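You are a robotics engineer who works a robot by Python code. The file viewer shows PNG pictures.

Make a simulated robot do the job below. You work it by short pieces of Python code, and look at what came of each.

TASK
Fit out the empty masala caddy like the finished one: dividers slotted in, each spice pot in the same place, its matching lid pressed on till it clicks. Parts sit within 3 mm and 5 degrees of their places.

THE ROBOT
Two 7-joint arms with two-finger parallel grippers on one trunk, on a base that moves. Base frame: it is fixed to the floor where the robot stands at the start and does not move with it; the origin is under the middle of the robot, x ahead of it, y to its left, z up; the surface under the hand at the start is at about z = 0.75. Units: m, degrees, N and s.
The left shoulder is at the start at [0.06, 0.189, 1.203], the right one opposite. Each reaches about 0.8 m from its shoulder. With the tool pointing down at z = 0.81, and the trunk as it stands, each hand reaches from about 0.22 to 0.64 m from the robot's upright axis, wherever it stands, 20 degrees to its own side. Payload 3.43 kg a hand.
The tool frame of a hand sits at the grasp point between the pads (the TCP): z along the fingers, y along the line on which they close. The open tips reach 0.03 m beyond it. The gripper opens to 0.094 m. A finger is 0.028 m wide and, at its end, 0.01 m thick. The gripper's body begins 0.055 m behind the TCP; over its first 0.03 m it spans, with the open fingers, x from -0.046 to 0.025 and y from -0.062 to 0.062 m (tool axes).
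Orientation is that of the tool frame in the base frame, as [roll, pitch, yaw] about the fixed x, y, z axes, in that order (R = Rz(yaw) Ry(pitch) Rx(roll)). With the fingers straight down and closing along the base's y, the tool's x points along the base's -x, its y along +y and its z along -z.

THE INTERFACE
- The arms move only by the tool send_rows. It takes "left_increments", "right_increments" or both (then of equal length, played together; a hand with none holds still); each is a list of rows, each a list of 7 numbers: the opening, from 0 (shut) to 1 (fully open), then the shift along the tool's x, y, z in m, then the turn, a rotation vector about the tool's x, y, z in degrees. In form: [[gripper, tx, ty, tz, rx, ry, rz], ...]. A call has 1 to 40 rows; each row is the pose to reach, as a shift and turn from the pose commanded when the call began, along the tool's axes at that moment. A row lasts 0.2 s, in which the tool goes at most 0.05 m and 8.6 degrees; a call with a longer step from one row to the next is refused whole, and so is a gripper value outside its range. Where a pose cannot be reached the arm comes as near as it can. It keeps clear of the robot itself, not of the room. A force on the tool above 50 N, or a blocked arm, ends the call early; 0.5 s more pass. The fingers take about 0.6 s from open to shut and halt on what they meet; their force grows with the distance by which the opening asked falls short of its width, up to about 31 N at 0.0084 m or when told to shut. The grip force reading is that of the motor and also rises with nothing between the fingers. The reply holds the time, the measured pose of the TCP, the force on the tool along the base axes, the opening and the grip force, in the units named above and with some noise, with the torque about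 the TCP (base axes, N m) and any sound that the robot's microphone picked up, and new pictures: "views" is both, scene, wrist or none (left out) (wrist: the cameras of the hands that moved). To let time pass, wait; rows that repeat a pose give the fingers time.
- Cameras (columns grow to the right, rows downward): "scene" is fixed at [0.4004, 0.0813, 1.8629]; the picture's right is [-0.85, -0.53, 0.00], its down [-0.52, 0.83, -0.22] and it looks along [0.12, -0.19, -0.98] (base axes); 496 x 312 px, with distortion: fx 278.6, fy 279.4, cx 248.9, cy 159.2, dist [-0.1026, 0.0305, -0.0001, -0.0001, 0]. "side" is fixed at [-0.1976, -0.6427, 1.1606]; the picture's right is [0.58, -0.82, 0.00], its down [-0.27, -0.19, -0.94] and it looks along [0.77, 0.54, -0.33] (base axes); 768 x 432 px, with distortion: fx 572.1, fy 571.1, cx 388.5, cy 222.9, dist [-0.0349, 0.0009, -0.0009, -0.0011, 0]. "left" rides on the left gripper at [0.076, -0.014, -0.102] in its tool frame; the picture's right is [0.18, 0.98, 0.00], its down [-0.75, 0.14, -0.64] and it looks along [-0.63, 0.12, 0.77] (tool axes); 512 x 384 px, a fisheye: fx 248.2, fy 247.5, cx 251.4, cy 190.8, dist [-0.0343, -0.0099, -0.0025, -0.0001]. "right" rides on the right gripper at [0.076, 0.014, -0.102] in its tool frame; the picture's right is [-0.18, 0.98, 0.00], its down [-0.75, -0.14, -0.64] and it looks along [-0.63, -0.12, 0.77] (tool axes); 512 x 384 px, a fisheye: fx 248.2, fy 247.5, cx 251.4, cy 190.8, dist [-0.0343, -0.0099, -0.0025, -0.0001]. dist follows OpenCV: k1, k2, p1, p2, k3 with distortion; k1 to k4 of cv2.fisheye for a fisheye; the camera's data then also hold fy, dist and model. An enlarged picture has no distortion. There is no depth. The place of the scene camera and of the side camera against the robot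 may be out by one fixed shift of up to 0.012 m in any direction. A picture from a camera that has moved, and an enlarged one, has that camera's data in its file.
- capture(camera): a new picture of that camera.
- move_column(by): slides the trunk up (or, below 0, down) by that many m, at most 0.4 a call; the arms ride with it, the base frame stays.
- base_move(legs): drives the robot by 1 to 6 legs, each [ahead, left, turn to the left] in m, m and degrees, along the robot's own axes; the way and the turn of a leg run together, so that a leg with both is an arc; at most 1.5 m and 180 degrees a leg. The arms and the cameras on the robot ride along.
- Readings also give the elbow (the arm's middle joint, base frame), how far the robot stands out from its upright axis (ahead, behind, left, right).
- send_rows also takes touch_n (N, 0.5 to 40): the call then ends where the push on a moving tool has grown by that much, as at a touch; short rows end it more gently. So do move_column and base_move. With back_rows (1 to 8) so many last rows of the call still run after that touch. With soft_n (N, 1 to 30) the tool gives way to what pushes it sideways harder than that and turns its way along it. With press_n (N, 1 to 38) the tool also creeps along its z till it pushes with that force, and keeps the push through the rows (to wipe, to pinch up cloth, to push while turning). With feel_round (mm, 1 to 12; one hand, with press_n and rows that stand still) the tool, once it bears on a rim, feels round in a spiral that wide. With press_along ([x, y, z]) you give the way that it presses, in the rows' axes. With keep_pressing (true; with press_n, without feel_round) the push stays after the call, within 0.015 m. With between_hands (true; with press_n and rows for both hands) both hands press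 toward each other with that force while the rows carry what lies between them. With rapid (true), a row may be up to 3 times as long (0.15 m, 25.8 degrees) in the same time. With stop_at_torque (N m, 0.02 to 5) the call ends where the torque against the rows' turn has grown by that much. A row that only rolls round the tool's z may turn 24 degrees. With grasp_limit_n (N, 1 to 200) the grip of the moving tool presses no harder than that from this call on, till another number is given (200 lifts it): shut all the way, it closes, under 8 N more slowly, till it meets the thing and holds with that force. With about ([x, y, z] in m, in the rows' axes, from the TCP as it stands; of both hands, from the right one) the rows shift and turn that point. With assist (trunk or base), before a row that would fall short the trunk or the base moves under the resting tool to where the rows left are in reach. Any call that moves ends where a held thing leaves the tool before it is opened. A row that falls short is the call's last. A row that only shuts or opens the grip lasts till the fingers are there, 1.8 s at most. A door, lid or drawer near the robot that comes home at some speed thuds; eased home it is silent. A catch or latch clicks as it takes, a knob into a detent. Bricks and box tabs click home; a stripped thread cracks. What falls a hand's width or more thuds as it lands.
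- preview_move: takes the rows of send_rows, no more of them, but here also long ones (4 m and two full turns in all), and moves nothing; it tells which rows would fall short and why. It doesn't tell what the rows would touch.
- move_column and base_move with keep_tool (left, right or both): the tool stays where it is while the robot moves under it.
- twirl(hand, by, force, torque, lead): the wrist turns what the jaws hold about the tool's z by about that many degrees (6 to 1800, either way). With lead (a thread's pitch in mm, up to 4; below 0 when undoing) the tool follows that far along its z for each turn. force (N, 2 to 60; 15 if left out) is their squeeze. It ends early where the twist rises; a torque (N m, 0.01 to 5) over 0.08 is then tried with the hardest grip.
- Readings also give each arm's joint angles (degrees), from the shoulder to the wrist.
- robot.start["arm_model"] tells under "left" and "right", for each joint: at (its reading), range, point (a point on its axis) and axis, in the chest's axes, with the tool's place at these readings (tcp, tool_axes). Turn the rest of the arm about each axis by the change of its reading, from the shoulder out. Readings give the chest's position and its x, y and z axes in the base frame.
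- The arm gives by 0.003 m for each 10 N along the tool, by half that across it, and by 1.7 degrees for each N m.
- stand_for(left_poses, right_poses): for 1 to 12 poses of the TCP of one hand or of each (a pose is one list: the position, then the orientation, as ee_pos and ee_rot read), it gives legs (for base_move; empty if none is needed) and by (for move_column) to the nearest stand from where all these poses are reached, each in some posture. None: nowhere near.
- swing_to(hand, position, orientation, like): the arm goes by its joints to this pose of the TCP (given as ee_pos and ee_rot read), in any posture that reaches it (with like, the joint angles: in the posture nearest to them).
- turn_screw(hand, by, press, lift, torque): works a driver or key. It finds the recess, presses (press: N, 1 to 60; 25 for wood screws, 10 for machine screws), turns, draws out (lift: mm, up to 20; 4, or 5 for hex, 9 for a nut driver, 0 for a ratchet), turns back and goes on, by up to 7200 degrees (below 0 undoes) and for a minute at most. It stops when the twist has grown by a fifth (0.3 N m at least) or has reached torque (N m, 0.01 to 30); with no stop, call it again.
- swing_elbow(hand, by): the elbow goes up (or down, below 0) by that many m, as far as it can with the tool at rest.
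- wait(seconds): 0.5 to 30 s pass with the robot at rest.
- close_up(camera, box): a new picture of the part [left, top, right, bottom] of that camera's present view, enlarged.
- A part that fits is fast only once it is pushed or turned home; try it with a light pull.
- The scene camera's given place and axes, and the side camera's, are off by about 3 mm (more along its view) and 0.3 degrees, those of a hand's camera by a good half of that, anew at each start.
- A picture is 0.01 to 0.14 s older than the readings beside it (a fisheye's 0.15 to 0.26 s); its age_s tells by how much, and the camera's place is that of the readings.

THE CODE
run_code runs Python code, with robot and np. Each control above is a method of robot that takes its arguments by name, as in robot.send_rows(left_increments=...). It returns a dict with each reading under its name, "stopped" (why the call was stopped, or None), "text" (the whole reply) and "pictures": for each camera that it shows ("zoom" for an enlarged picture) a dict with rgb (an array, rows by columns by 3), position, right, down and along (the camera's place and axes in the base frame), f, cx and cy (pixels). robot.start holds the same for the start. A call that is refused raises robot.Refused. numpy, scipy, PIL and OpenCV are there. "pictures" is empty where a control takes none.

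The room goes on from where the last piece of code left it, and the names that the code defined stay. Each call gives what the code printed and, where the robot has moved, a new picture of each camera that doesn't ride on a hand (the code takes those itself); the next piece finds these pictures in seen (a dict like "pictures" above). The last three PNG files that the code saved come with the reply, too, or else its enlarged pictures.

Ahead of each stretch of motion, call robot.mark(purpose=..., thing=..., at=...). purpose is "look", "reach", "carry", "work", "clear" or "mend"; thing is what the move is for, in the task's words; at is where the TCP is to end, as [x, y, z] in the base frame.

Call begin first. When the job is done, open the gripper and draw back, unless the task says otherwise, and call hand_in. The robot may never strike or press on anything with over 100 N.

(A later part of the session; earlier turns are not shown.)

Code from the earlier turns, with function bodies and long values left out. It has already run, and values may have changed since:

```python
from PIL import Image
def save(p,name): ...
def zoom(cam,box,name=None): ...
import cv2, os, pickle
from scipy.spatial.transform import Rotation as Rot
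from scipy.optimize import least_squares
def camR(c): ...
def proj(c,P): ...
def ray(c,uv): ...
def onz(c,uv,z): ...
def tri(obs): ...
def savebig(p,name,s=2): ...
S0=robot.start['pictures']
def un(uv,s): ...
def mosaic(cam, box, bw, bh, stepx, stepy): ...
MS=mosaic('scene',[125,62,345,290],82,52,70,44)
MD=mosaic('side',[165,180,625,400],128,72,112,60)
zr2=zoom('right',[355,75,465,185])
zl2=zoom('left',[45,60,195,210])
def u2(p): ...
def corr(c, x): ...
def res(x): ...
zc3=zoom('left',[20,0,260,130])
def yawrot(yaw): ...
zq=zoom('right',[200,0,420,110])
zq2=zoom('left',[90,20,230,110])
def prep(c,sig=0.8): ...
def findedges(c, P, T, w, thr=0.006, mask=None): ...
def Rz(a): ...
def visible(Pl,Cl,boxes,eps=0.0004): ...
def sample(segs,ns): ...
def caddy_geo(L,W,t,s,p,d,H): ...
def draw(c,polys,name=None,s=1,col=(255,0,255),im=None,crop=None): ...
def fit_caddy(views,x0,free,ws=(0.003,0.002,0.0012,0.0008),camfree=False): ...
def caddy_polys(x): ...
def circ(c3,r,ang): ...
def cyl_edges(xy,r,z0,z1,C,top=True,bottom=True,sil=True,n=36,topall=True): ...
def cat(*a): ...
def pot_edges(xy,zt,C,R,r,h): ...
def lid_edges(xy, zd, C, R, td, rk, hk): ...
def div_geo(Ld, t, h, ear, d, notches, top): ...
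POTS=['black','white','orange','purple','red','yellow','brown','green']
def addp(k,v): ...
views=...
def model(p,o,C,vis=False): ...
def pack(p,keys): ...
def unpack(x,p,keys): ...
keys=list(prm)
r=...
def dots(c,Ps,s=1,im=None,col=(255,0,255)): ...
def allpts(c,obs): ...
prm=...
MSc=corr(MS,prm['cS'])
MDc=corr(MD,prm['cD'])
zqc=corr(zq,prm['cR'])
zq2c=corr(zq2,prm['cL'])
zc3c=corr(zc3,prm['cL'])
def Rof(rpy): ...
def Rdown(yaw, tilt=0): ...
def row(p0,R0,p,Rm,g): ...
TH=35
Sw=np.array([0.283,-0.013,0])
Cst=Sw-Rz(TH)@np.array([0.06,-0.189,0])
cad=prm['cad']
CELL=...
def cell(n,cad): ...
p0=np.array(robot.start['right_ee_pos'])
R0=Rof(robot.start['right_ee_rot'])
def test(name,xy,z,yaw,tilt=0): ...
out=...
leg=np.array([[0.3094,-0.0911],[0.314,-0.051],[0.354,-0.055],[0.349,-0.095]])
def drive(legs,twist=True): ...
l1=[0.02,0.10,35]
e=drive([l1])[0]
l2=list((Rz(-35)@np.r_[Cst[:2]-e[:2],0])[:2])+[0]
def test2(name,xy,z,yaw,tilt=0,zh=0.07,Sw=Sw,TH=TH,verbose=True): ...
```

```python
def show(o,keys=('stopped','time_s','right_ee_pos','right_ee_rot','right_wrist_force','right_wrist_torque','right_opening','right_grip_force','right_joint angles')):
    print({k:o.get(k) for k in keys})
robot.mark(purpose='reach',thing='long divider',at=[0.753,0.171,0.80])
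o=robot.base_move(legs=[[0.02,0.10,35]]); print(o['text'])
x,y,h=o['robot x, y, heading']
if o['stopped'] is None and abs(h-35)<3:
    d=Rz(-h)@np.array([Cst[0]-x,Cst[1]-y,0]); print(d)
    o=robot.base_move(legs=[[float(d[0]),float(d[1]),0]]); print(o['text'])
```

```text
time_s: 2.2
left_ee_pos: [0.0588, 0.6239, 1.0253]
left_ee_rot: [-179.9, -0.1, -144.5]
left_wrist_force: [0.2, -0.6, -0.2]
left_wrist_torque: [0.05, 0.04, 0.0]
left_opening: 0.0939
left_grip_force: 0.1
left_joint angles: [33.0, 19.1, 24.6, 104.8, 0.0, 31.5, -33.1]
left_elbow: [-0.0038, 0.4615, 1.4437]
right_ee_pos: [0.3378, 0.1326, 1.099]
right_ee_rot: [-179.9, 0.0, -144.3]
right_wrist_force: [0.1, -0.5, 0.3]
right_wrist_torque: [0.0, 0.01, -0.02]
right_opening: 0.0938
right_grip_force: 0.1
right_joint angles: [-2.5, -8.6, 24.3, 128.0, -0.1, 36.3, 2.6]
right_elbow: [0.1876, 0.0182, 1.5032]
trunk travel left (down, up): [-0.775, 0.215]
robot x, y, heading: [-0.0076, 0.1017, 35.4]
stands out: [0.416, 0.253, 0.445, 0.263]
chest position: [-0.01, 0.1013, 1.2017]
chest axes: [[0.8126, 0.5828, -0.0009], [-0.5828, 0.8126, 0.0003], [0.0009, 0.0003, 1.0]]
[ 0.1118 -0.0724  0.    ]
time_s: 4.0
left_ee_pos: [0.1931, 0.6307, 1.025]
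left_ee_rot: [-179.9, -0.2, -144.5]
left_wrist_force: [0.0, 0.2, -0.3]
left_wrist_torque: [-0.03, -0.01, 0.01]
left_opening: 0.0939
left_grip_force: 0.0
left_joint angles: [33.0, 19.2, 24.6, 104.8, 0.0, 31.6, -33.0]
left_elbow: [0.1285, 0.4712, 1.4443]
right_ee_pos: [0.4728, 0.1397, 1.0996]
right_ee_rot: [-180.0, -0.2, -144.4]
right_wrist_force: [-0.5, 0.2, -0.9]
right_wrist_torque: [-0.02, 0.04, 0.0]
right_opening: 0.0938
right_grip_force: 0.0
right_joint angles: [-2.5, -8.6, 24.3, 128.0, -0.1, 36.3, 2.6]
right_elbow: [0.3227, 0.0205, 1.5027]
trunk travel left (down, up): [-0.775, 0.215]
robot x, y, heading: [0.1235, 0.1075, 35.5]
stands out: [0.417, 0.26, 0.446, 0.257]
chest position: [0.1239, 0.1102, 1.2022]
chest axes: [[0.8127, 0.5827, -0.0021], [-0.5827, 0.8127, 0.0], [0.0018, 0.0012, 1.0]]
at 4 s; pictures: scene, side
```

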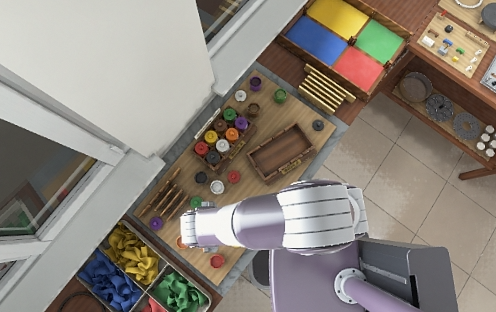

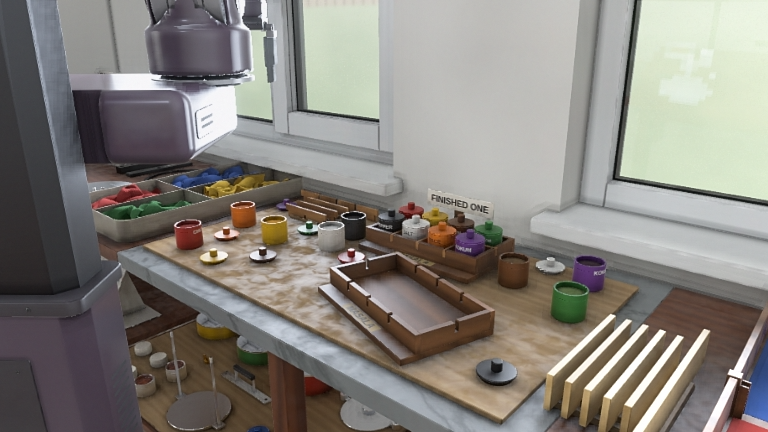

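```python
last=o
def pose(o,h='right'): return np.array(o[h+'_ee_pos']),Rof(o[h+'_ee_rot'])
R1=robot.capture(camera='right'); print({k:v for k,v in R1.items() if k!='pictures'}); R1=R1['pictures']['right']
for oo,c in((robot.start,S0['right']),(last,R1)):
    p,Rm=pose(oo); print(Rm.T@(c['position']-p),(camR(c)@Rm).ravel())
savebig(R1,'a.png',2)
zz1=zoom('right',[60,60,260,260]); savebig(zz1,'b.png',2)
zz2=zoom('right',[170,110,290,230]); savebig(zz2,'c.png',2)
```

```text
{'stopped': None, 'text': 'taken', 'taken': ''}
[ 0.0762  0.0149 -0.1013] [-0.1834  0.983  -0.0011 -0.7517 -0.141  -0.6444 -0.6335 -0.1173  0.7648]
[ 0.0774  0.0148 -0.1025] [-0.1817  0.9833  0.0018 -0.7542 -0.1383 -0.642  -0.631  -0.118   0.7667]
at 4 s; pictures: a.png, b.png, c.png
```

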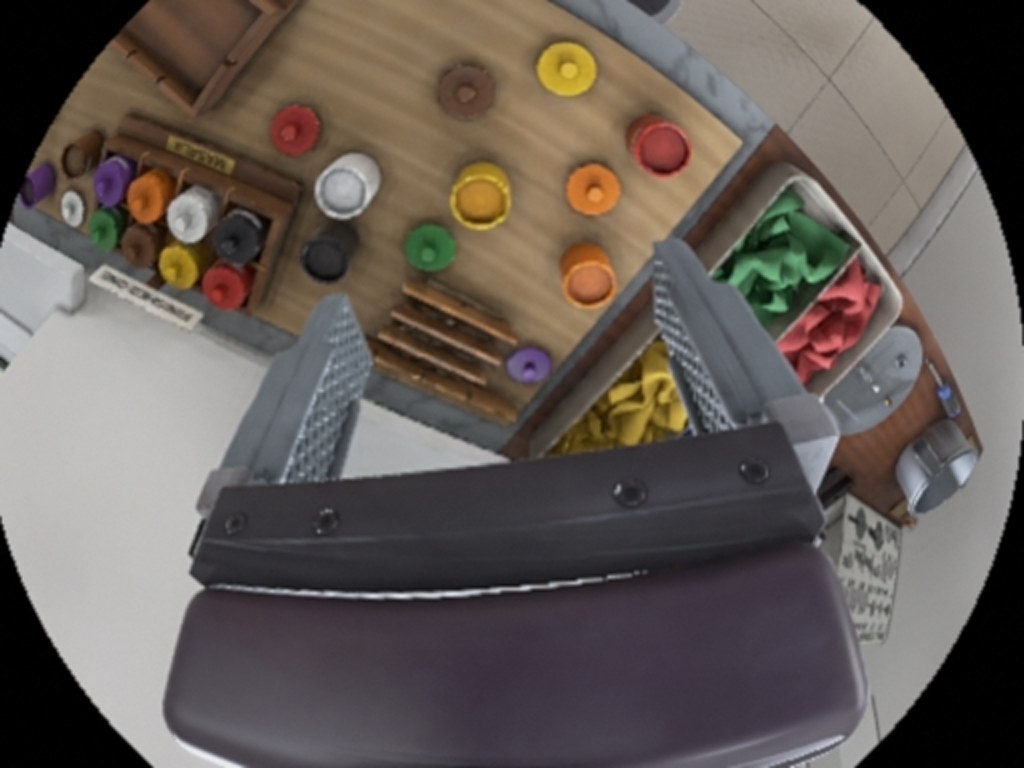

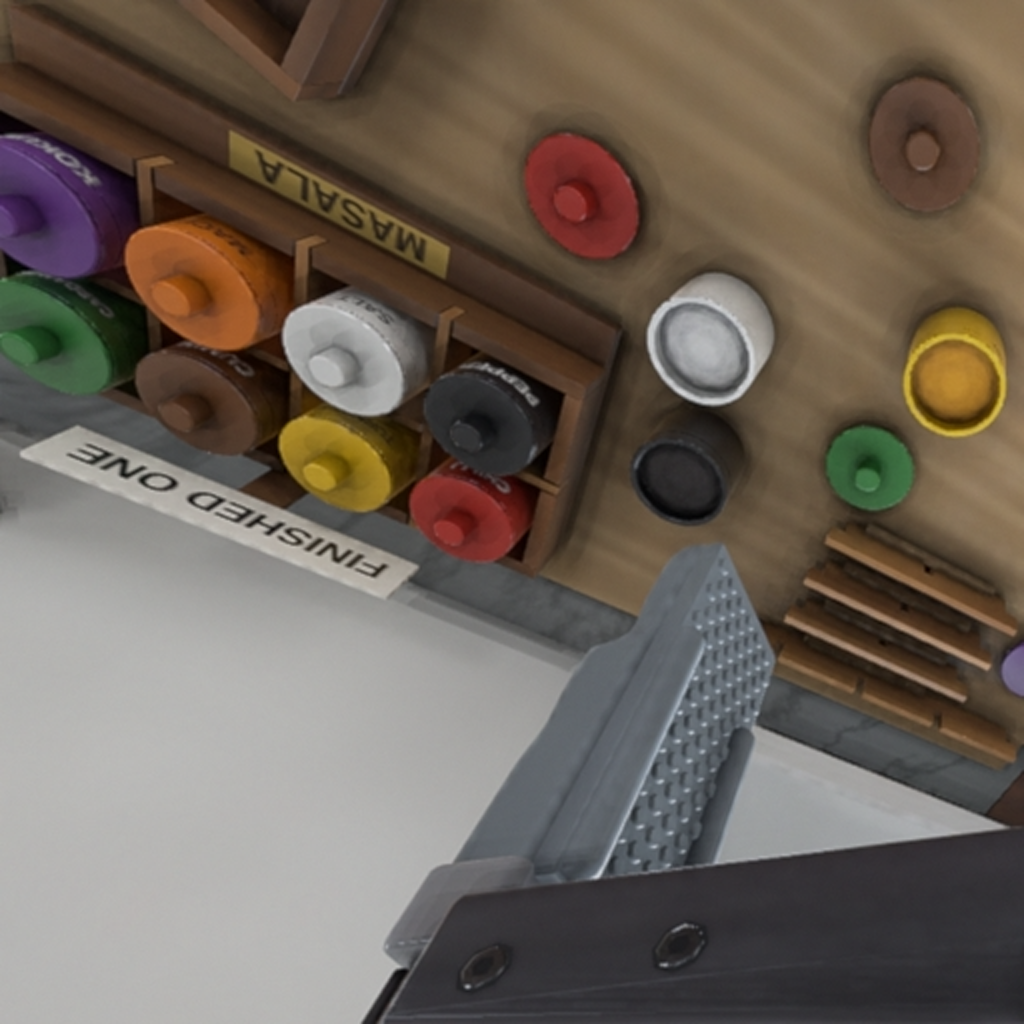

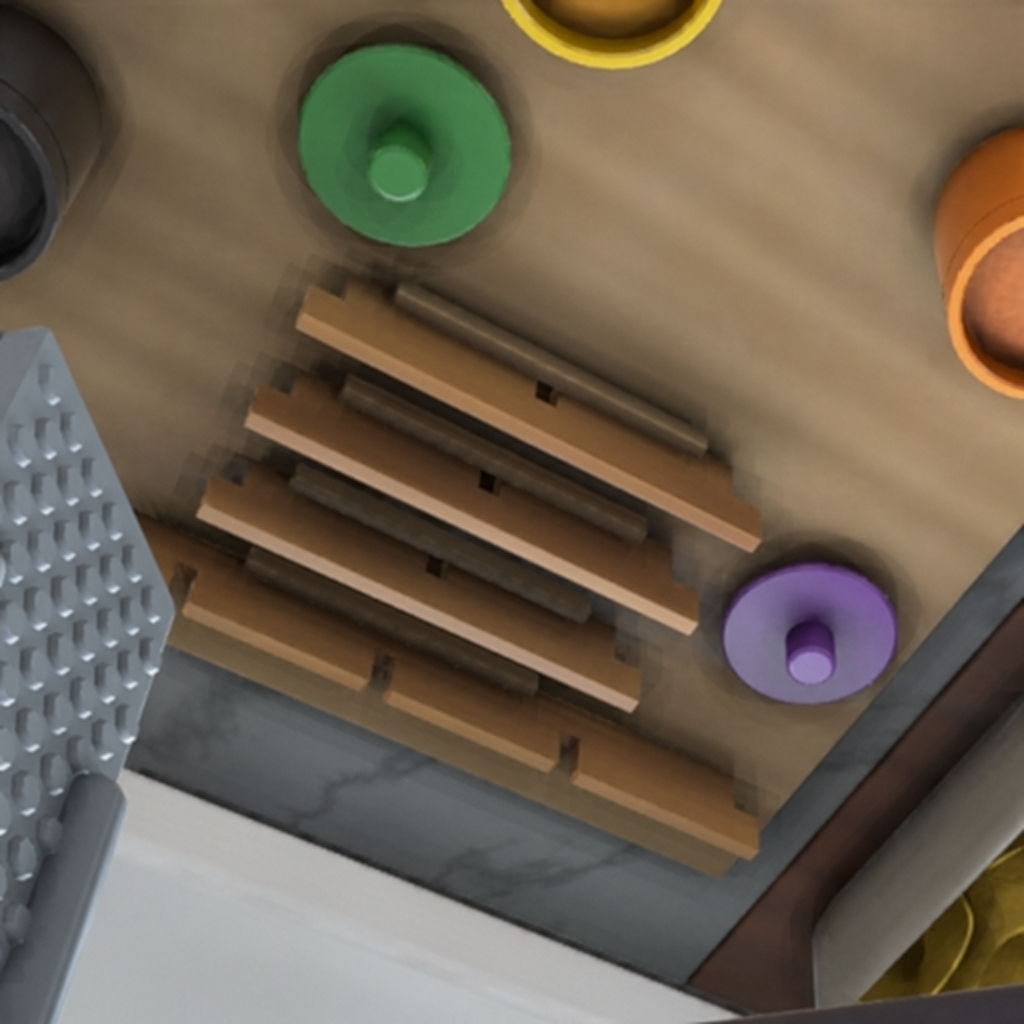

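```python
SH=np.array([0.1239,0.1089])+(Rz(35.6)@np.array([0.059,-0.1895,0]))[:2]; print('shoulder',SH)
CAMT=[]  # samples of the camera's place in the tool frame
def note_cam(o,c):
    p,Rm=pose(o); CAMT.append((Rm.T@(c['position']-p),camR(c)@Rm))
note_cam(robot.start,S0['right']); note_cam(last,R1)
def camtool(): return np.mean([a for a,b in CAMT],0),Rot.from_matrix([b for a,b in CAMT]).mean().as_matrix()
def tcp_from_cam(c):
    t,B=camtool(); Rm=camR(c).T@B; U,_,V=np.linalg.svd(Rm); Rm=U@V; return c['position']-Rm@t,Rm
st=np.array([0.4724,0.1397,1.0998,215.6,0.,1.0])  # commanded x,y,z,yaw,tilt,grip
def path(wps,ease=(2,2.5),start=None):
    # wps: (state6, speed m/row, blend m)
    P=[np.array(st if start is None else start,float)]+[np.array(w[0],float) for w in wps]; V=[w[1] for w in wps]; B=[w[2] for w in wps]
    D=[P[0]];Vs=[]
    def add(q,v): D.append(q); Vs.append(v)
    ln=lambda a,b:max(np.linalg.norm((a-b)[:3]),1e-9)
    for i in range(1,len(P)):
        if i<len(P)-1 and B[i-1]>0:
            fa=min(B[i-1]/ln(P[i],P[i-1]),0.5); fb=min(B[i-1]/ln(P[i],P[i+1]),0.5)
            a=P[i]+(P[i-1]-P[i])*fa; b=P[i]+(P[i+1]-P[i])*fb; s0=D[-1]
            for f in np.linspace(0,1,11)[1:]: add(s0+(a-s0)*f,V[i-1])
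            for f in np.linspace(0,1,13)[1:]: add((1-f)**2*a+2*f*(1-f)*P[i]+f*f*b,V[i-1]*(1-f)+V[i]*f)
        else:
            s0=D[-1]
            for f in np.linspace(0,1,11)[1:]: add(s0+(P[i]-s0)*f,V[i-1])
    D=np.array(D); dd=np.diff(D,axis=0)
    cost=np.maximum(np.linalg.norm(dd[:,:3],axis=1)/np.array(Vs),np.hypot(dd[:,3],dd[:,4])/8.2)+1e-9
    cum=np.r_[0,np.cumsum(cost)]; a,b=ease; N=max(1,int(np.ceil(cum[-1]+(a+b)/2)))
    t=np.linspace(0,N,N*20+1); v=np.minimum(1,np.minimum((t+.02)/max(a,1e-3),(N-t+.02)/max(b,1e-3))); s=np.r_[0,np.cumsum((v[1:]+v[:-1])/2)]; s*=cum[-1]/s[-1]
    return np.array([[np.interp(q,cum,D[:,k]) for k in range(6)] for q in s[20::20]])
def torows(S,s0=None):
    s0=st if s0 is None else s0
    return [row(s0[:3],Rdown(s0[3],s0[4]),s[:3],Rdown(s[3],s[4]),np.clip(s[5],0,1)) for s in S]
def run(S,preview=True,quiet=False,**kw):
    global st,last
    S=np.atleast_2d(S)
    for i in range(0,len(S),40):
        rows=torows(S[i:i+40])
        if preview:
            t=robot.preview_move(right_increments=rows)['text']
            if not t.startswith('every'): raise RuntimeError(t)
        last=robot.send_rows(right_increments=rows,**kw)
        if last['stopped']: 
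            p,Rm=pose(last); st=np.r_[p,S[i:i+40][-1][3:]]; print('STOPPED',last['text']); return last
        st=S[i:i+40][-1].copy()
    if not quiet:
        p,Rm=pose(last)
        print('rows',len(S),'t',last['time_s'],'cmd',st,'err mm',np.round((p-st[:3])*1e3,1),'deg',np.round(Rot.from_matrix(Rm@Rdown(st[3],st[4]).T).as_rotvec(degrees=True),2),'F',last['right_wrist_force'],'open',last['right_opening'],'gf',last['right_grip_force'],'j',last['right_joint angles'],'chest z',last['chest position'][2])
        known=('time_s','left_','right_','trunk','robot x','stands','chest')
        ex=[l for l in last['text'].split('\n') if not l.startswith(known)]
        if ex: print('  >>',ex)
    return last
def S6(xy,z,yaw,g,tilt=0): return np.array([xy[0],xy[1],z,yaw,tilt,g],float)
def G(w): return w/0.094
def hand():
    c=robot.capture(camera='right')['pictures']['right']; note_cam(last,c); return c
lg=prm['long']
robot.mark(purpose='reach',thing='long divider',at=[float(lg[0]),float(lg[1]),0.7985])
S=path([(S6(lg[:2]-[0.01,0],0.905,264.1,G(0.02)),0.045,0.06),(S6(lg[:2],0.85,264.1,G(0.02)),0.03,0)])
run(S)
H1=hand(); savebig(H1,'a.png',2); p,Rm=tcp_from_cam(H1); print(p-st[:3],Rot.from_matrix(Rm@Rdown(st[3]).T).as_rotvec(degrees=True))
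```

```text
shoulder [ 0.2822 -0.0108]
rows 12 t 7.4 cmd [  0.7531   0.1713   0.85   264.1      0.       0.2128] err mm [-2.1 -0.8  0.9] deg [-0.1   0.01 -0.1 ] F [-0.1, -0.5, -0.2] open 0.0202 gf 0.0 j [14.7, 66.6, 17.1, 58.2, 0.0, 38.0, -63.1] chest z 1.2022
  >> ["right joints allow a turn about the tool's z of: [230.0, -110.0]"]
[-0.0017 -0.0001  0.0007] [-0.1467  0.0316 -0.1534]
at 7 s; pictures: scene, side, a.png
```

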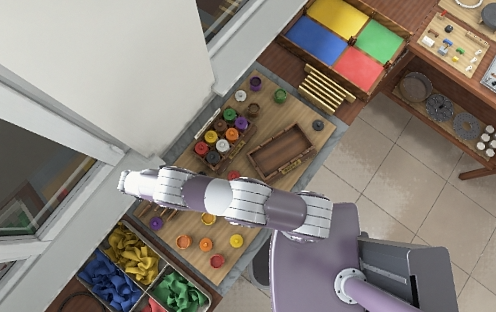

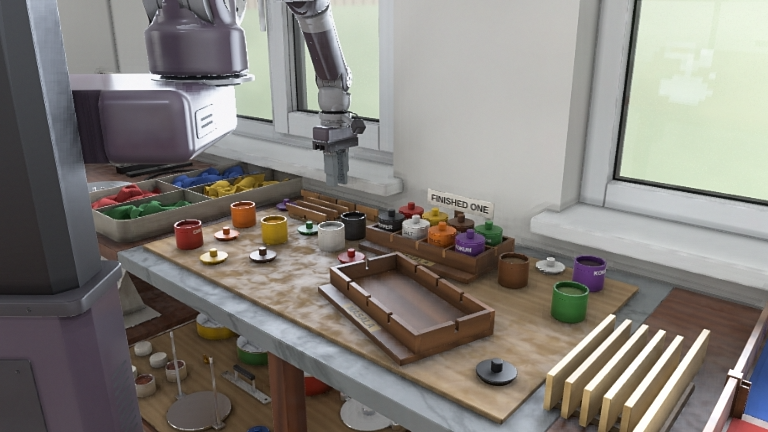

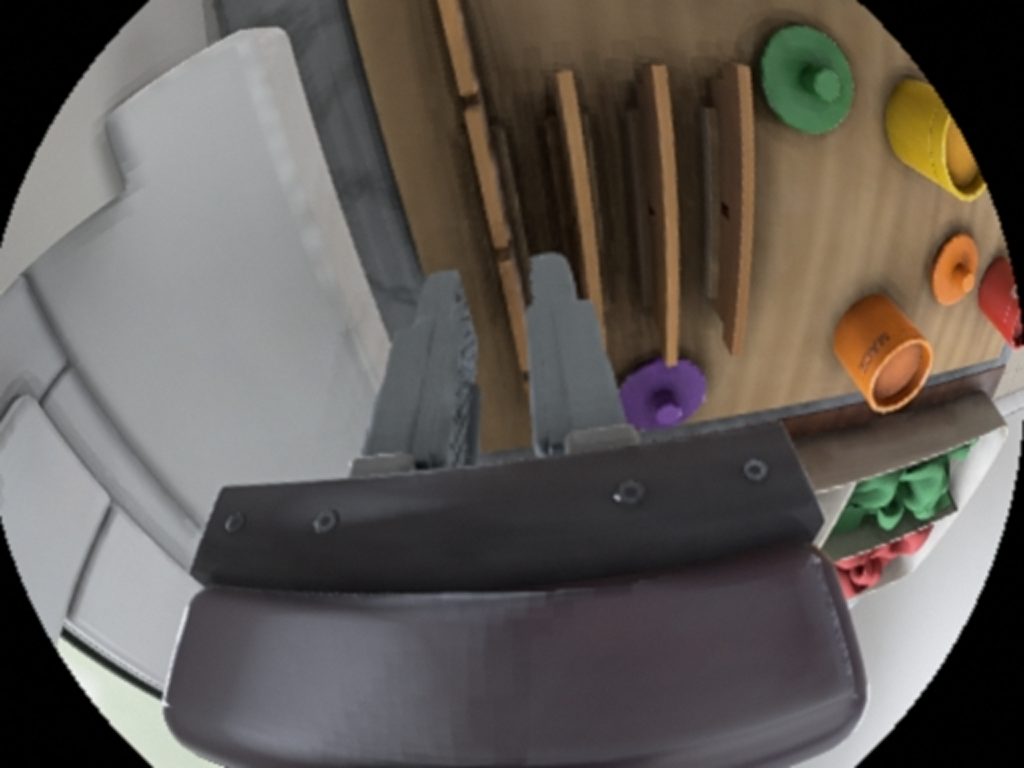

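```python
h1a=zoom('right',[190,0,390,200]); h1b=zoom('right',[205,105,305,205]); h1c=zoom('right',[400,120,490,215]); h1d=zoom('right',[330,0,500,110])
sd1=zoom('side',[280,130,408,202])
def overlay(c,obs,name,s=2,p=None):
    p=prm if p is None else p
    P=np.vstack([(lambda m:m[0][m[2]])(model(p,o,c['position'],True)) for o in obs]); Image.fromarray(dots(c,P,s)).save(name)
overlay(h1a,['long','s1','s2','s3','k_green','k_purple'],'a.png')
def toolpts(c,p,Rm,w):
    return np.array([[sx*0.014,sy*(w/2+k),0.03] for sx in(-1,1) for sy in(-1,1) for k in(0,0.01)])@Rm.T+p
p,Rm=tcp_from_cam(H1)
Image.fromarray(dots(h1b,toolpts(h1b,p,Rm,0.02),2)).save('b.png')
Image.fromarray(dots(corr(sd1,prm['cD']),toolpts(h1b,p,Rm,0.02),1.5)).save('c.png')
```

```text
at 7 s; pictures: a.png, b.png, c.png
```

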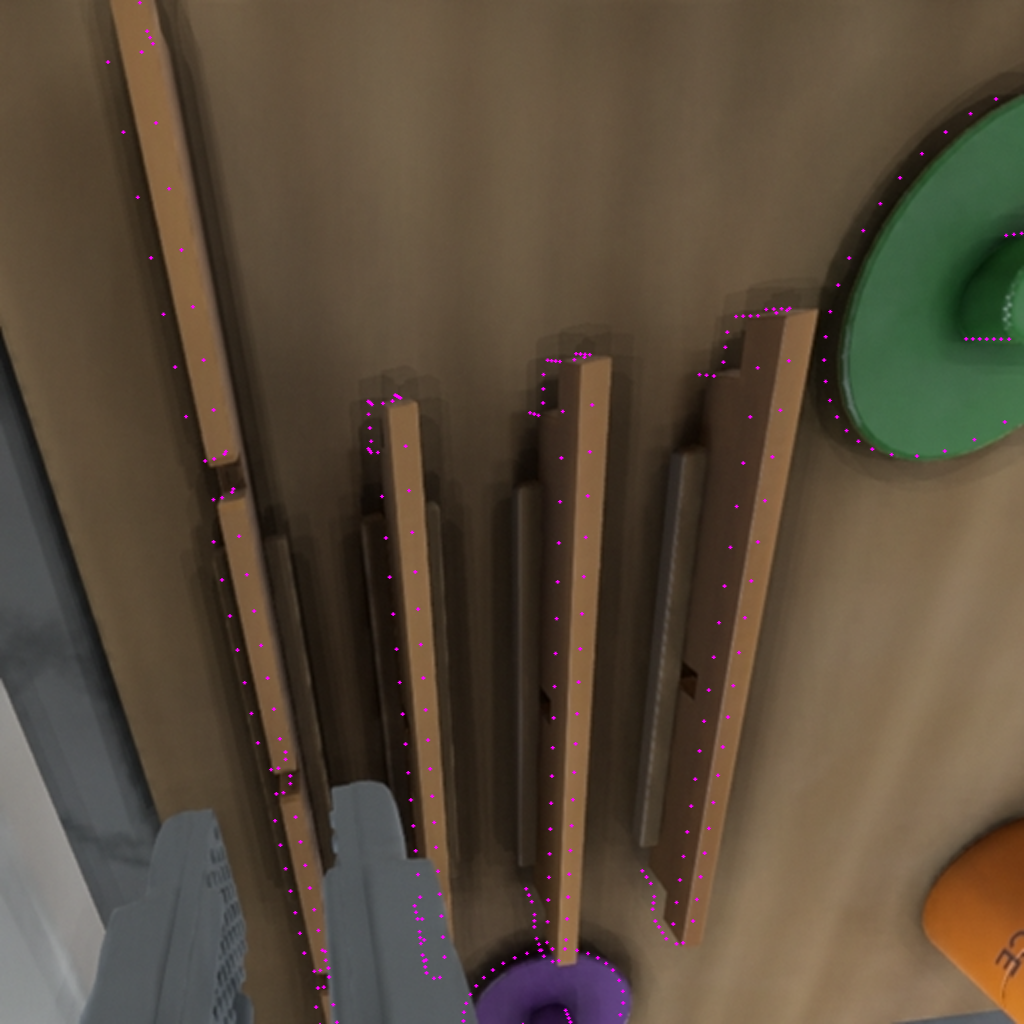

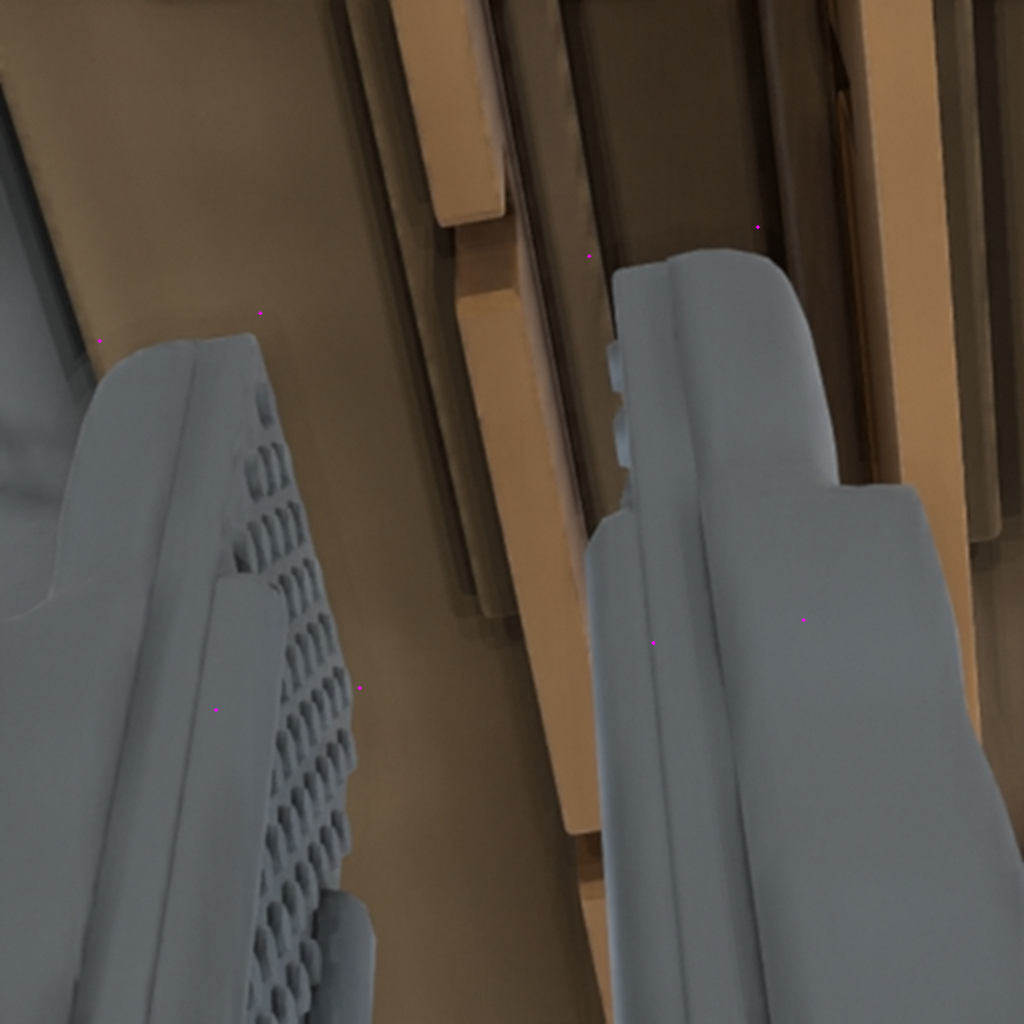

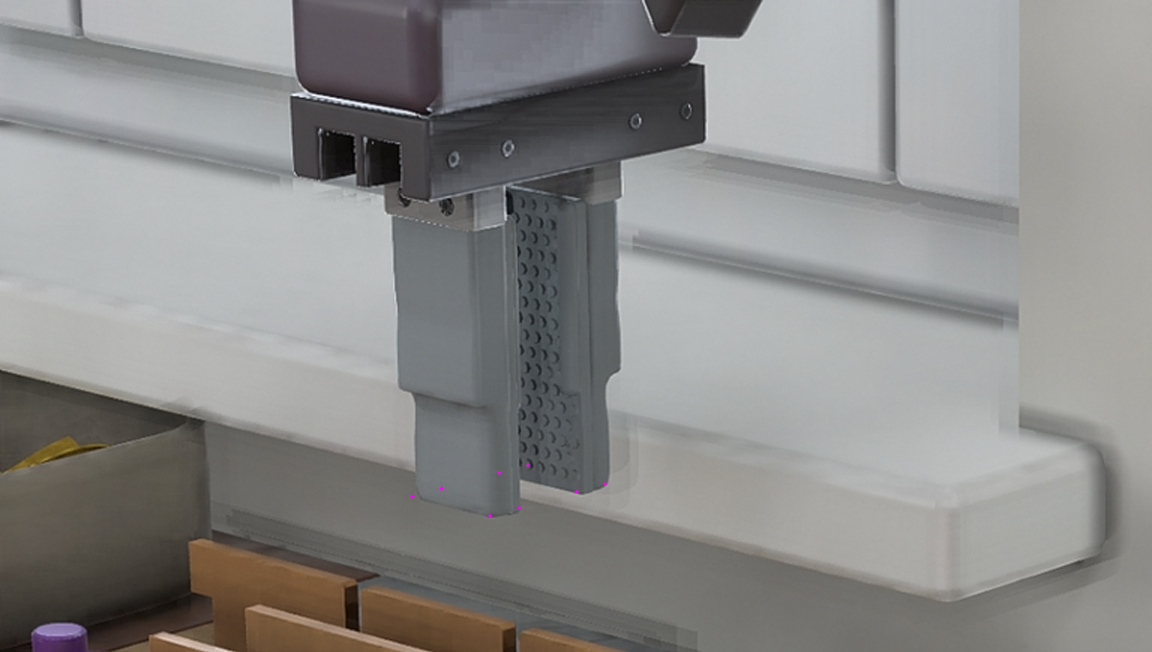

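```python
def fingermask(c,p,Rm,w,extra=()):
    # True where the scene is not hidden by the gripper
    m=np.ones(c['rgb'].shape[:2],np.uint8)
    bx=[([-0.016,s*w/2-0.002 if s>0 else -w/2-0.013,-0.002],[0.016,w/2+0.013 if s>0 else -w/2+0.002,0.032]) for s in(-1,1)]
    bx+=[([-0.017,w/2-0.003 if s>0 else -w/2-0.021,-0.058],[0.017,w/2+0.021 if s>0 else -w/2+0.003,0.004]) for s in(-1,1)]
    bx+=[([-0.025,-0.048,-0.08],[0.027,0.048,-0.054])]+list(extra)
    for lo,hi in bx:
        P=np.array([[x,y,z] for x in(lo[0],hi[0]) for y in(lo[1],hi[1]) for z in(lo[2],hi[2])])@Rm.T+p
        uv=np.clip(proj(c,P),-1e4,1e4); cv2.fillConvexPoly(m,cv2.convexHull(uv.astype(np.float32)).astype(np.int32),0)
    return m>0
def pnp(cams,obs,x0=None,ws=(0.003,0.0015,0.0008,0.0006),p=None,prior=(0.003,0.6),verbose=True):
    # cams share one pose; returns shift+turn of the camera into the model's frame
    p=prm if p is None else p
    x=np.zeros(6) if x0 is None else np.array(x0,float)
    for w in ws:
        M=[]
        for c in cams:
            prep(c); cc=corr(c,x)
            for o in obs:
                P,T,v=model(p,o,cc['position'],True); dist=(P-cc['position'])@cc['along']
                v=v&(dist>0.02)
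                uv0=proj(cc,P); H,W=c['rgb'].shape[:2]; v&=(uv0[:,0]>0)&(uv0[:,0]<W)&(uv0[:,1]>0)&(uv0[:,1]<H)
                if v.sum()<3: continue
                P,T,dist=P[v],T[v],dist[v]
                uv,n,s_,ok=findedges(cc,P,T,max(2,w*c['f']/dist.mean()),mask=c.get('mask'))
                M.append((c,P[ok],uv[ok],n[ok],(np.minimum(s_/0.03,1)**.5*dist/c['f']/0.00025)[ok]))
        def rr(x):
            out=[]
            for c,P,uv,n,wt in M:
                if len(P): e=((proj(corr(c,x),P)-uv)*n).sum(1)*wt; out.append(np.sign(e)*np.sqrt(np.log1p(e*e)))
            return np.concatenate(out+[x[:3]/prior[0],x[3:]/np.radians(prior[1])])
        s=least_squares(rr,x,x_scale=0.001); x=s.x
    if verbose: print('pnp n',len(s.fun),'med',np.round(np.median(np.abs(s.fun))*.25,3),'shift',np.round(x[:3]*1e3,2),'turn',np.round(np.degrees(x[3:]),2))
    return x
p,Rm=tcp_from_cam(H1)
for c in(h1a,h1c,h1d): c['mask']=fingermask(c,p,Rm,0.02)
x=pnp([h1a,h1c,h1d],['long','s1','s2','s3','k_green','k_purple','p_orange','p_yellow'],x0=[0.0025,0,0,0,0,0])
overlay(corr(h1a,x),['long','s1','s2','s3','k_green','k_purple'],'a.png'); overlay(corr(h1c,x),['p_orange'],'b.png'); overlay(corr(h1d,x),['p_yellow','k_green','s1','s2'],'c.png')
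pm,Rmm=tcp_from_cam(corr(H1,x)); print('tcp in model',pm,'divider in tool',Rmm.T@(np.r_[lg[:2],prm['div'][0]]-pm),Rmm.T@Rz(lg[2])[:,1])
HE=[(H1,x)]
zz1['mask']=fingermask(zz1,*tcp_from_cam(R1),0.094); zz2['mask']=fingermask(zz2,*tcp_from_cam(R1),0.094)
x1=pnp([zz1,zz2],['long','s1','s2','s3','k_green','k_purple','p_yellow','p_white','p_black','k_red','k_brown']); HE.append((R1,x1))
```

```text
pnp n 566 med 0.141 shift [ 2.8  -1.31 -2.2 ] turn [0.15 0.2  0.02]
tcp in model [0.7538 0.1701 0.8486] divider in tool [-0.0011  0.0005  0.0641] [-1.      0.0035 -0.0004]
pnp n 1147 med 0.179 shift [-1.44  0.73  0.14] turn [ 0.04 -0.13 -0.1 ]
at 7 s; pictures: a.png, b.png, c.png
```

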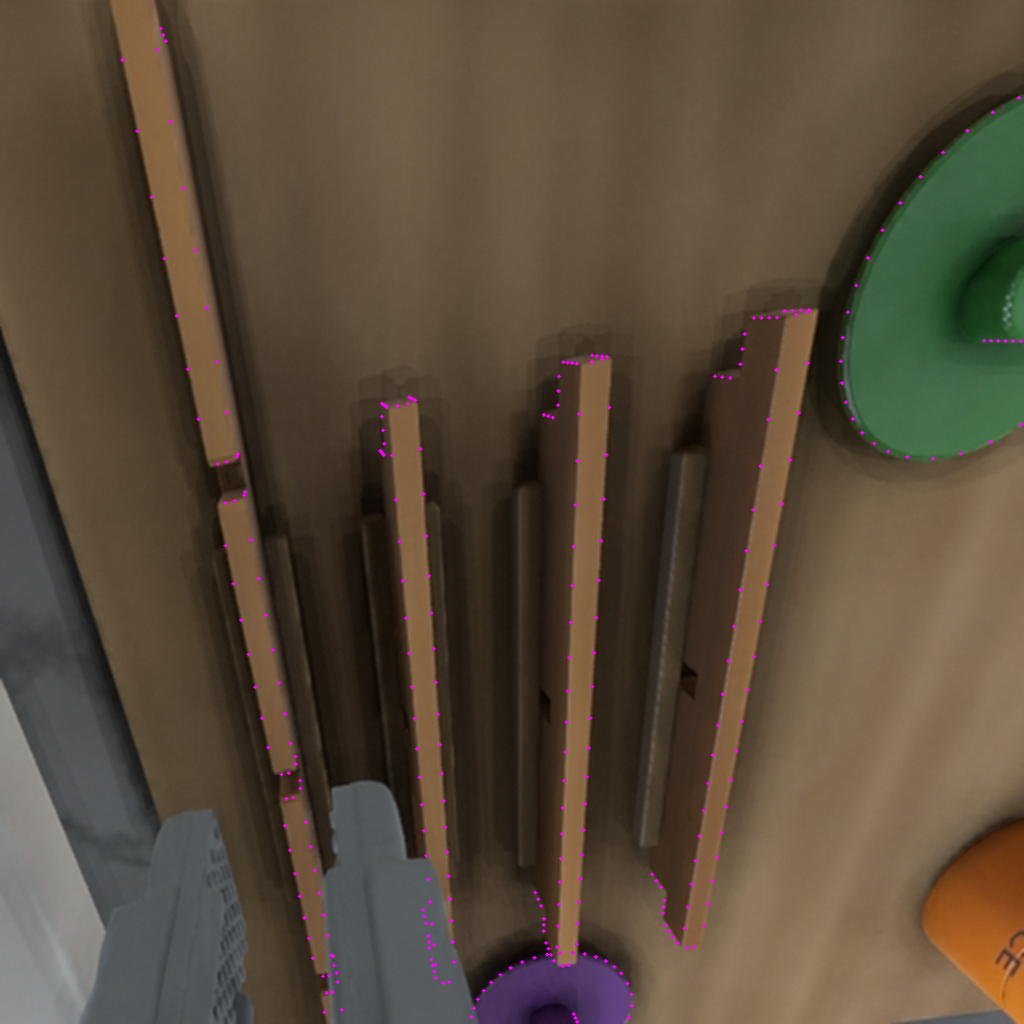

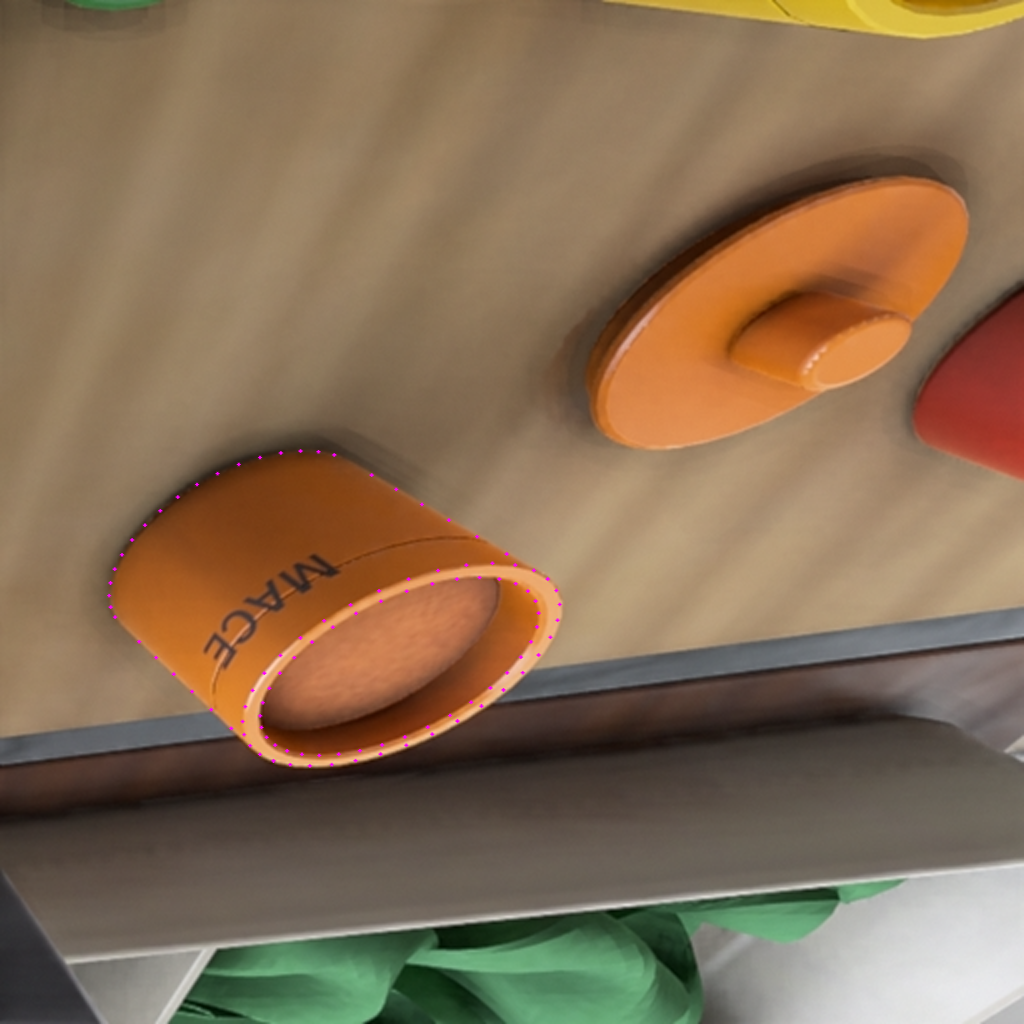

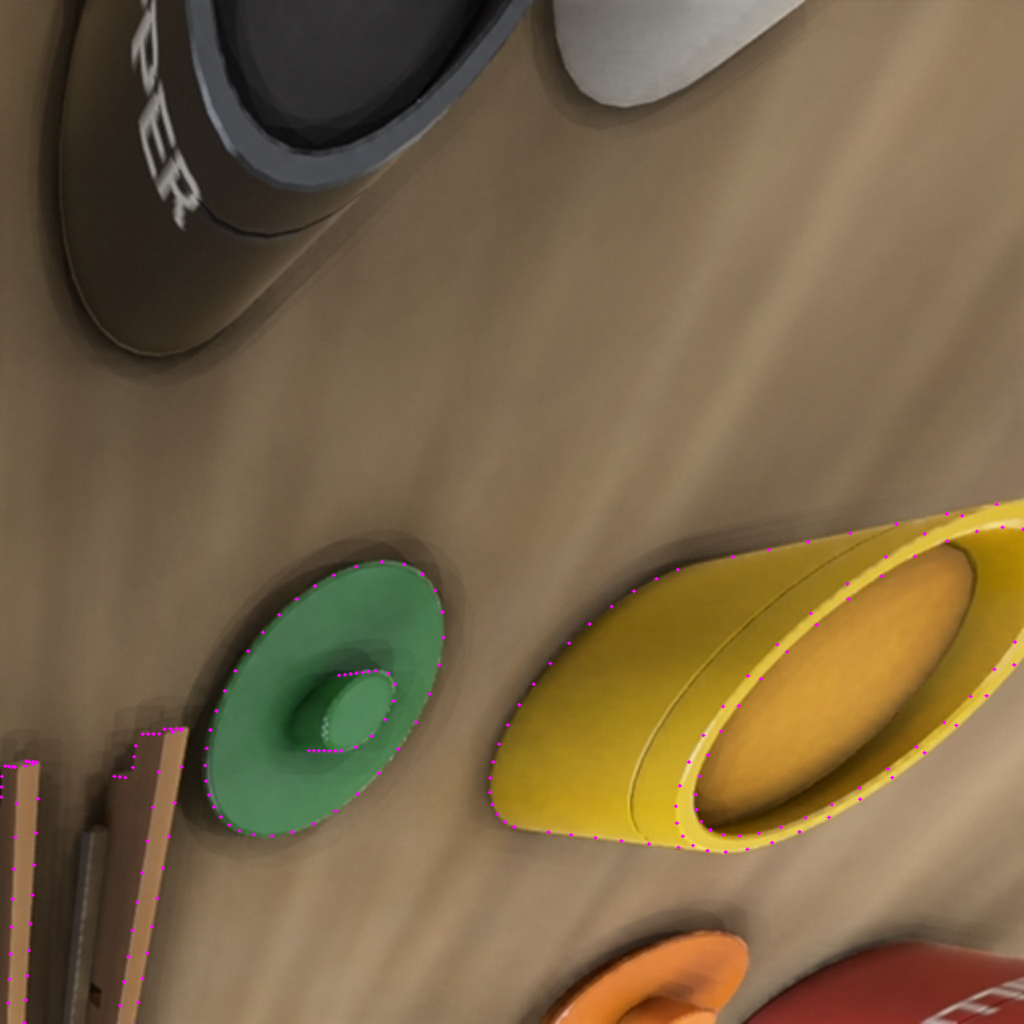

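```python
h1e=zoom('right',[360,0,512,60])
LABV={n:[] for n in POTS}
for n in POTS: LABV[n]+=[MSc,MDc]
LABV['orange'].append(corr(h1c,x)); LABV['black'].append(corr(h1e,x)); LABV['white'].append(corr(h1e,x)); LABV['yellow'].append(corr(zl2,prm['cL'])); LABV['red']+=[corr(zr2,prm['cR']),corr(h1d,x)]
Z0=0.85
S=path([(S6(lg[:2],0.80,264.2,G(0.018)),0.018,0)],ease=(1,2))
run(S)
run([S6(st[:2],st[2],st[3],0)],preview=False)
H2=hand(); h2a=zoom('right',[190,0,390,200]); savebig(h2a,'a.png'); sd=zoom('side',[270,160,398,232]); savebig(sd,'b.png',1.5); savebig(h1e,'c.png')
```

```text
rows 5 t 8.8 cmd [  0.7531   0.1713   0.8    264.2      0.       0.1915] err mm [-2.2 -1.3  0.2] deg [-0.  -0.  -0.2] F [0.3, -0.7, -0.1] open 0.0183 gf 0.1 j [14.8, 75.7, 15.9, 51.6, 0.0, 36.7, -63.2] chest z 1.2022
  >> ["right joints allow a turn about the tool's z of: [230.0, -110.0]"]
rows 1 t 9.4 cmd [  0.7531   0.1713   0.8    264.2      0.       0.    ] err mm [-1.8 -1.7  0.1] deg [-0.1   0.01 -0.1 ] F [0.7, -1.0, 0.7] open 0.0043 gf 31.1 j [14.9, 75.7, 15.9, 51.6, 0.0, 36.7, -63.3] chest z 1.2022
  >> ["right joints allow a turn about the tool's z of: [230.0, -110.0]"]
at 9 s; pictures: scene, side, a.png, b.png, c.png
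```

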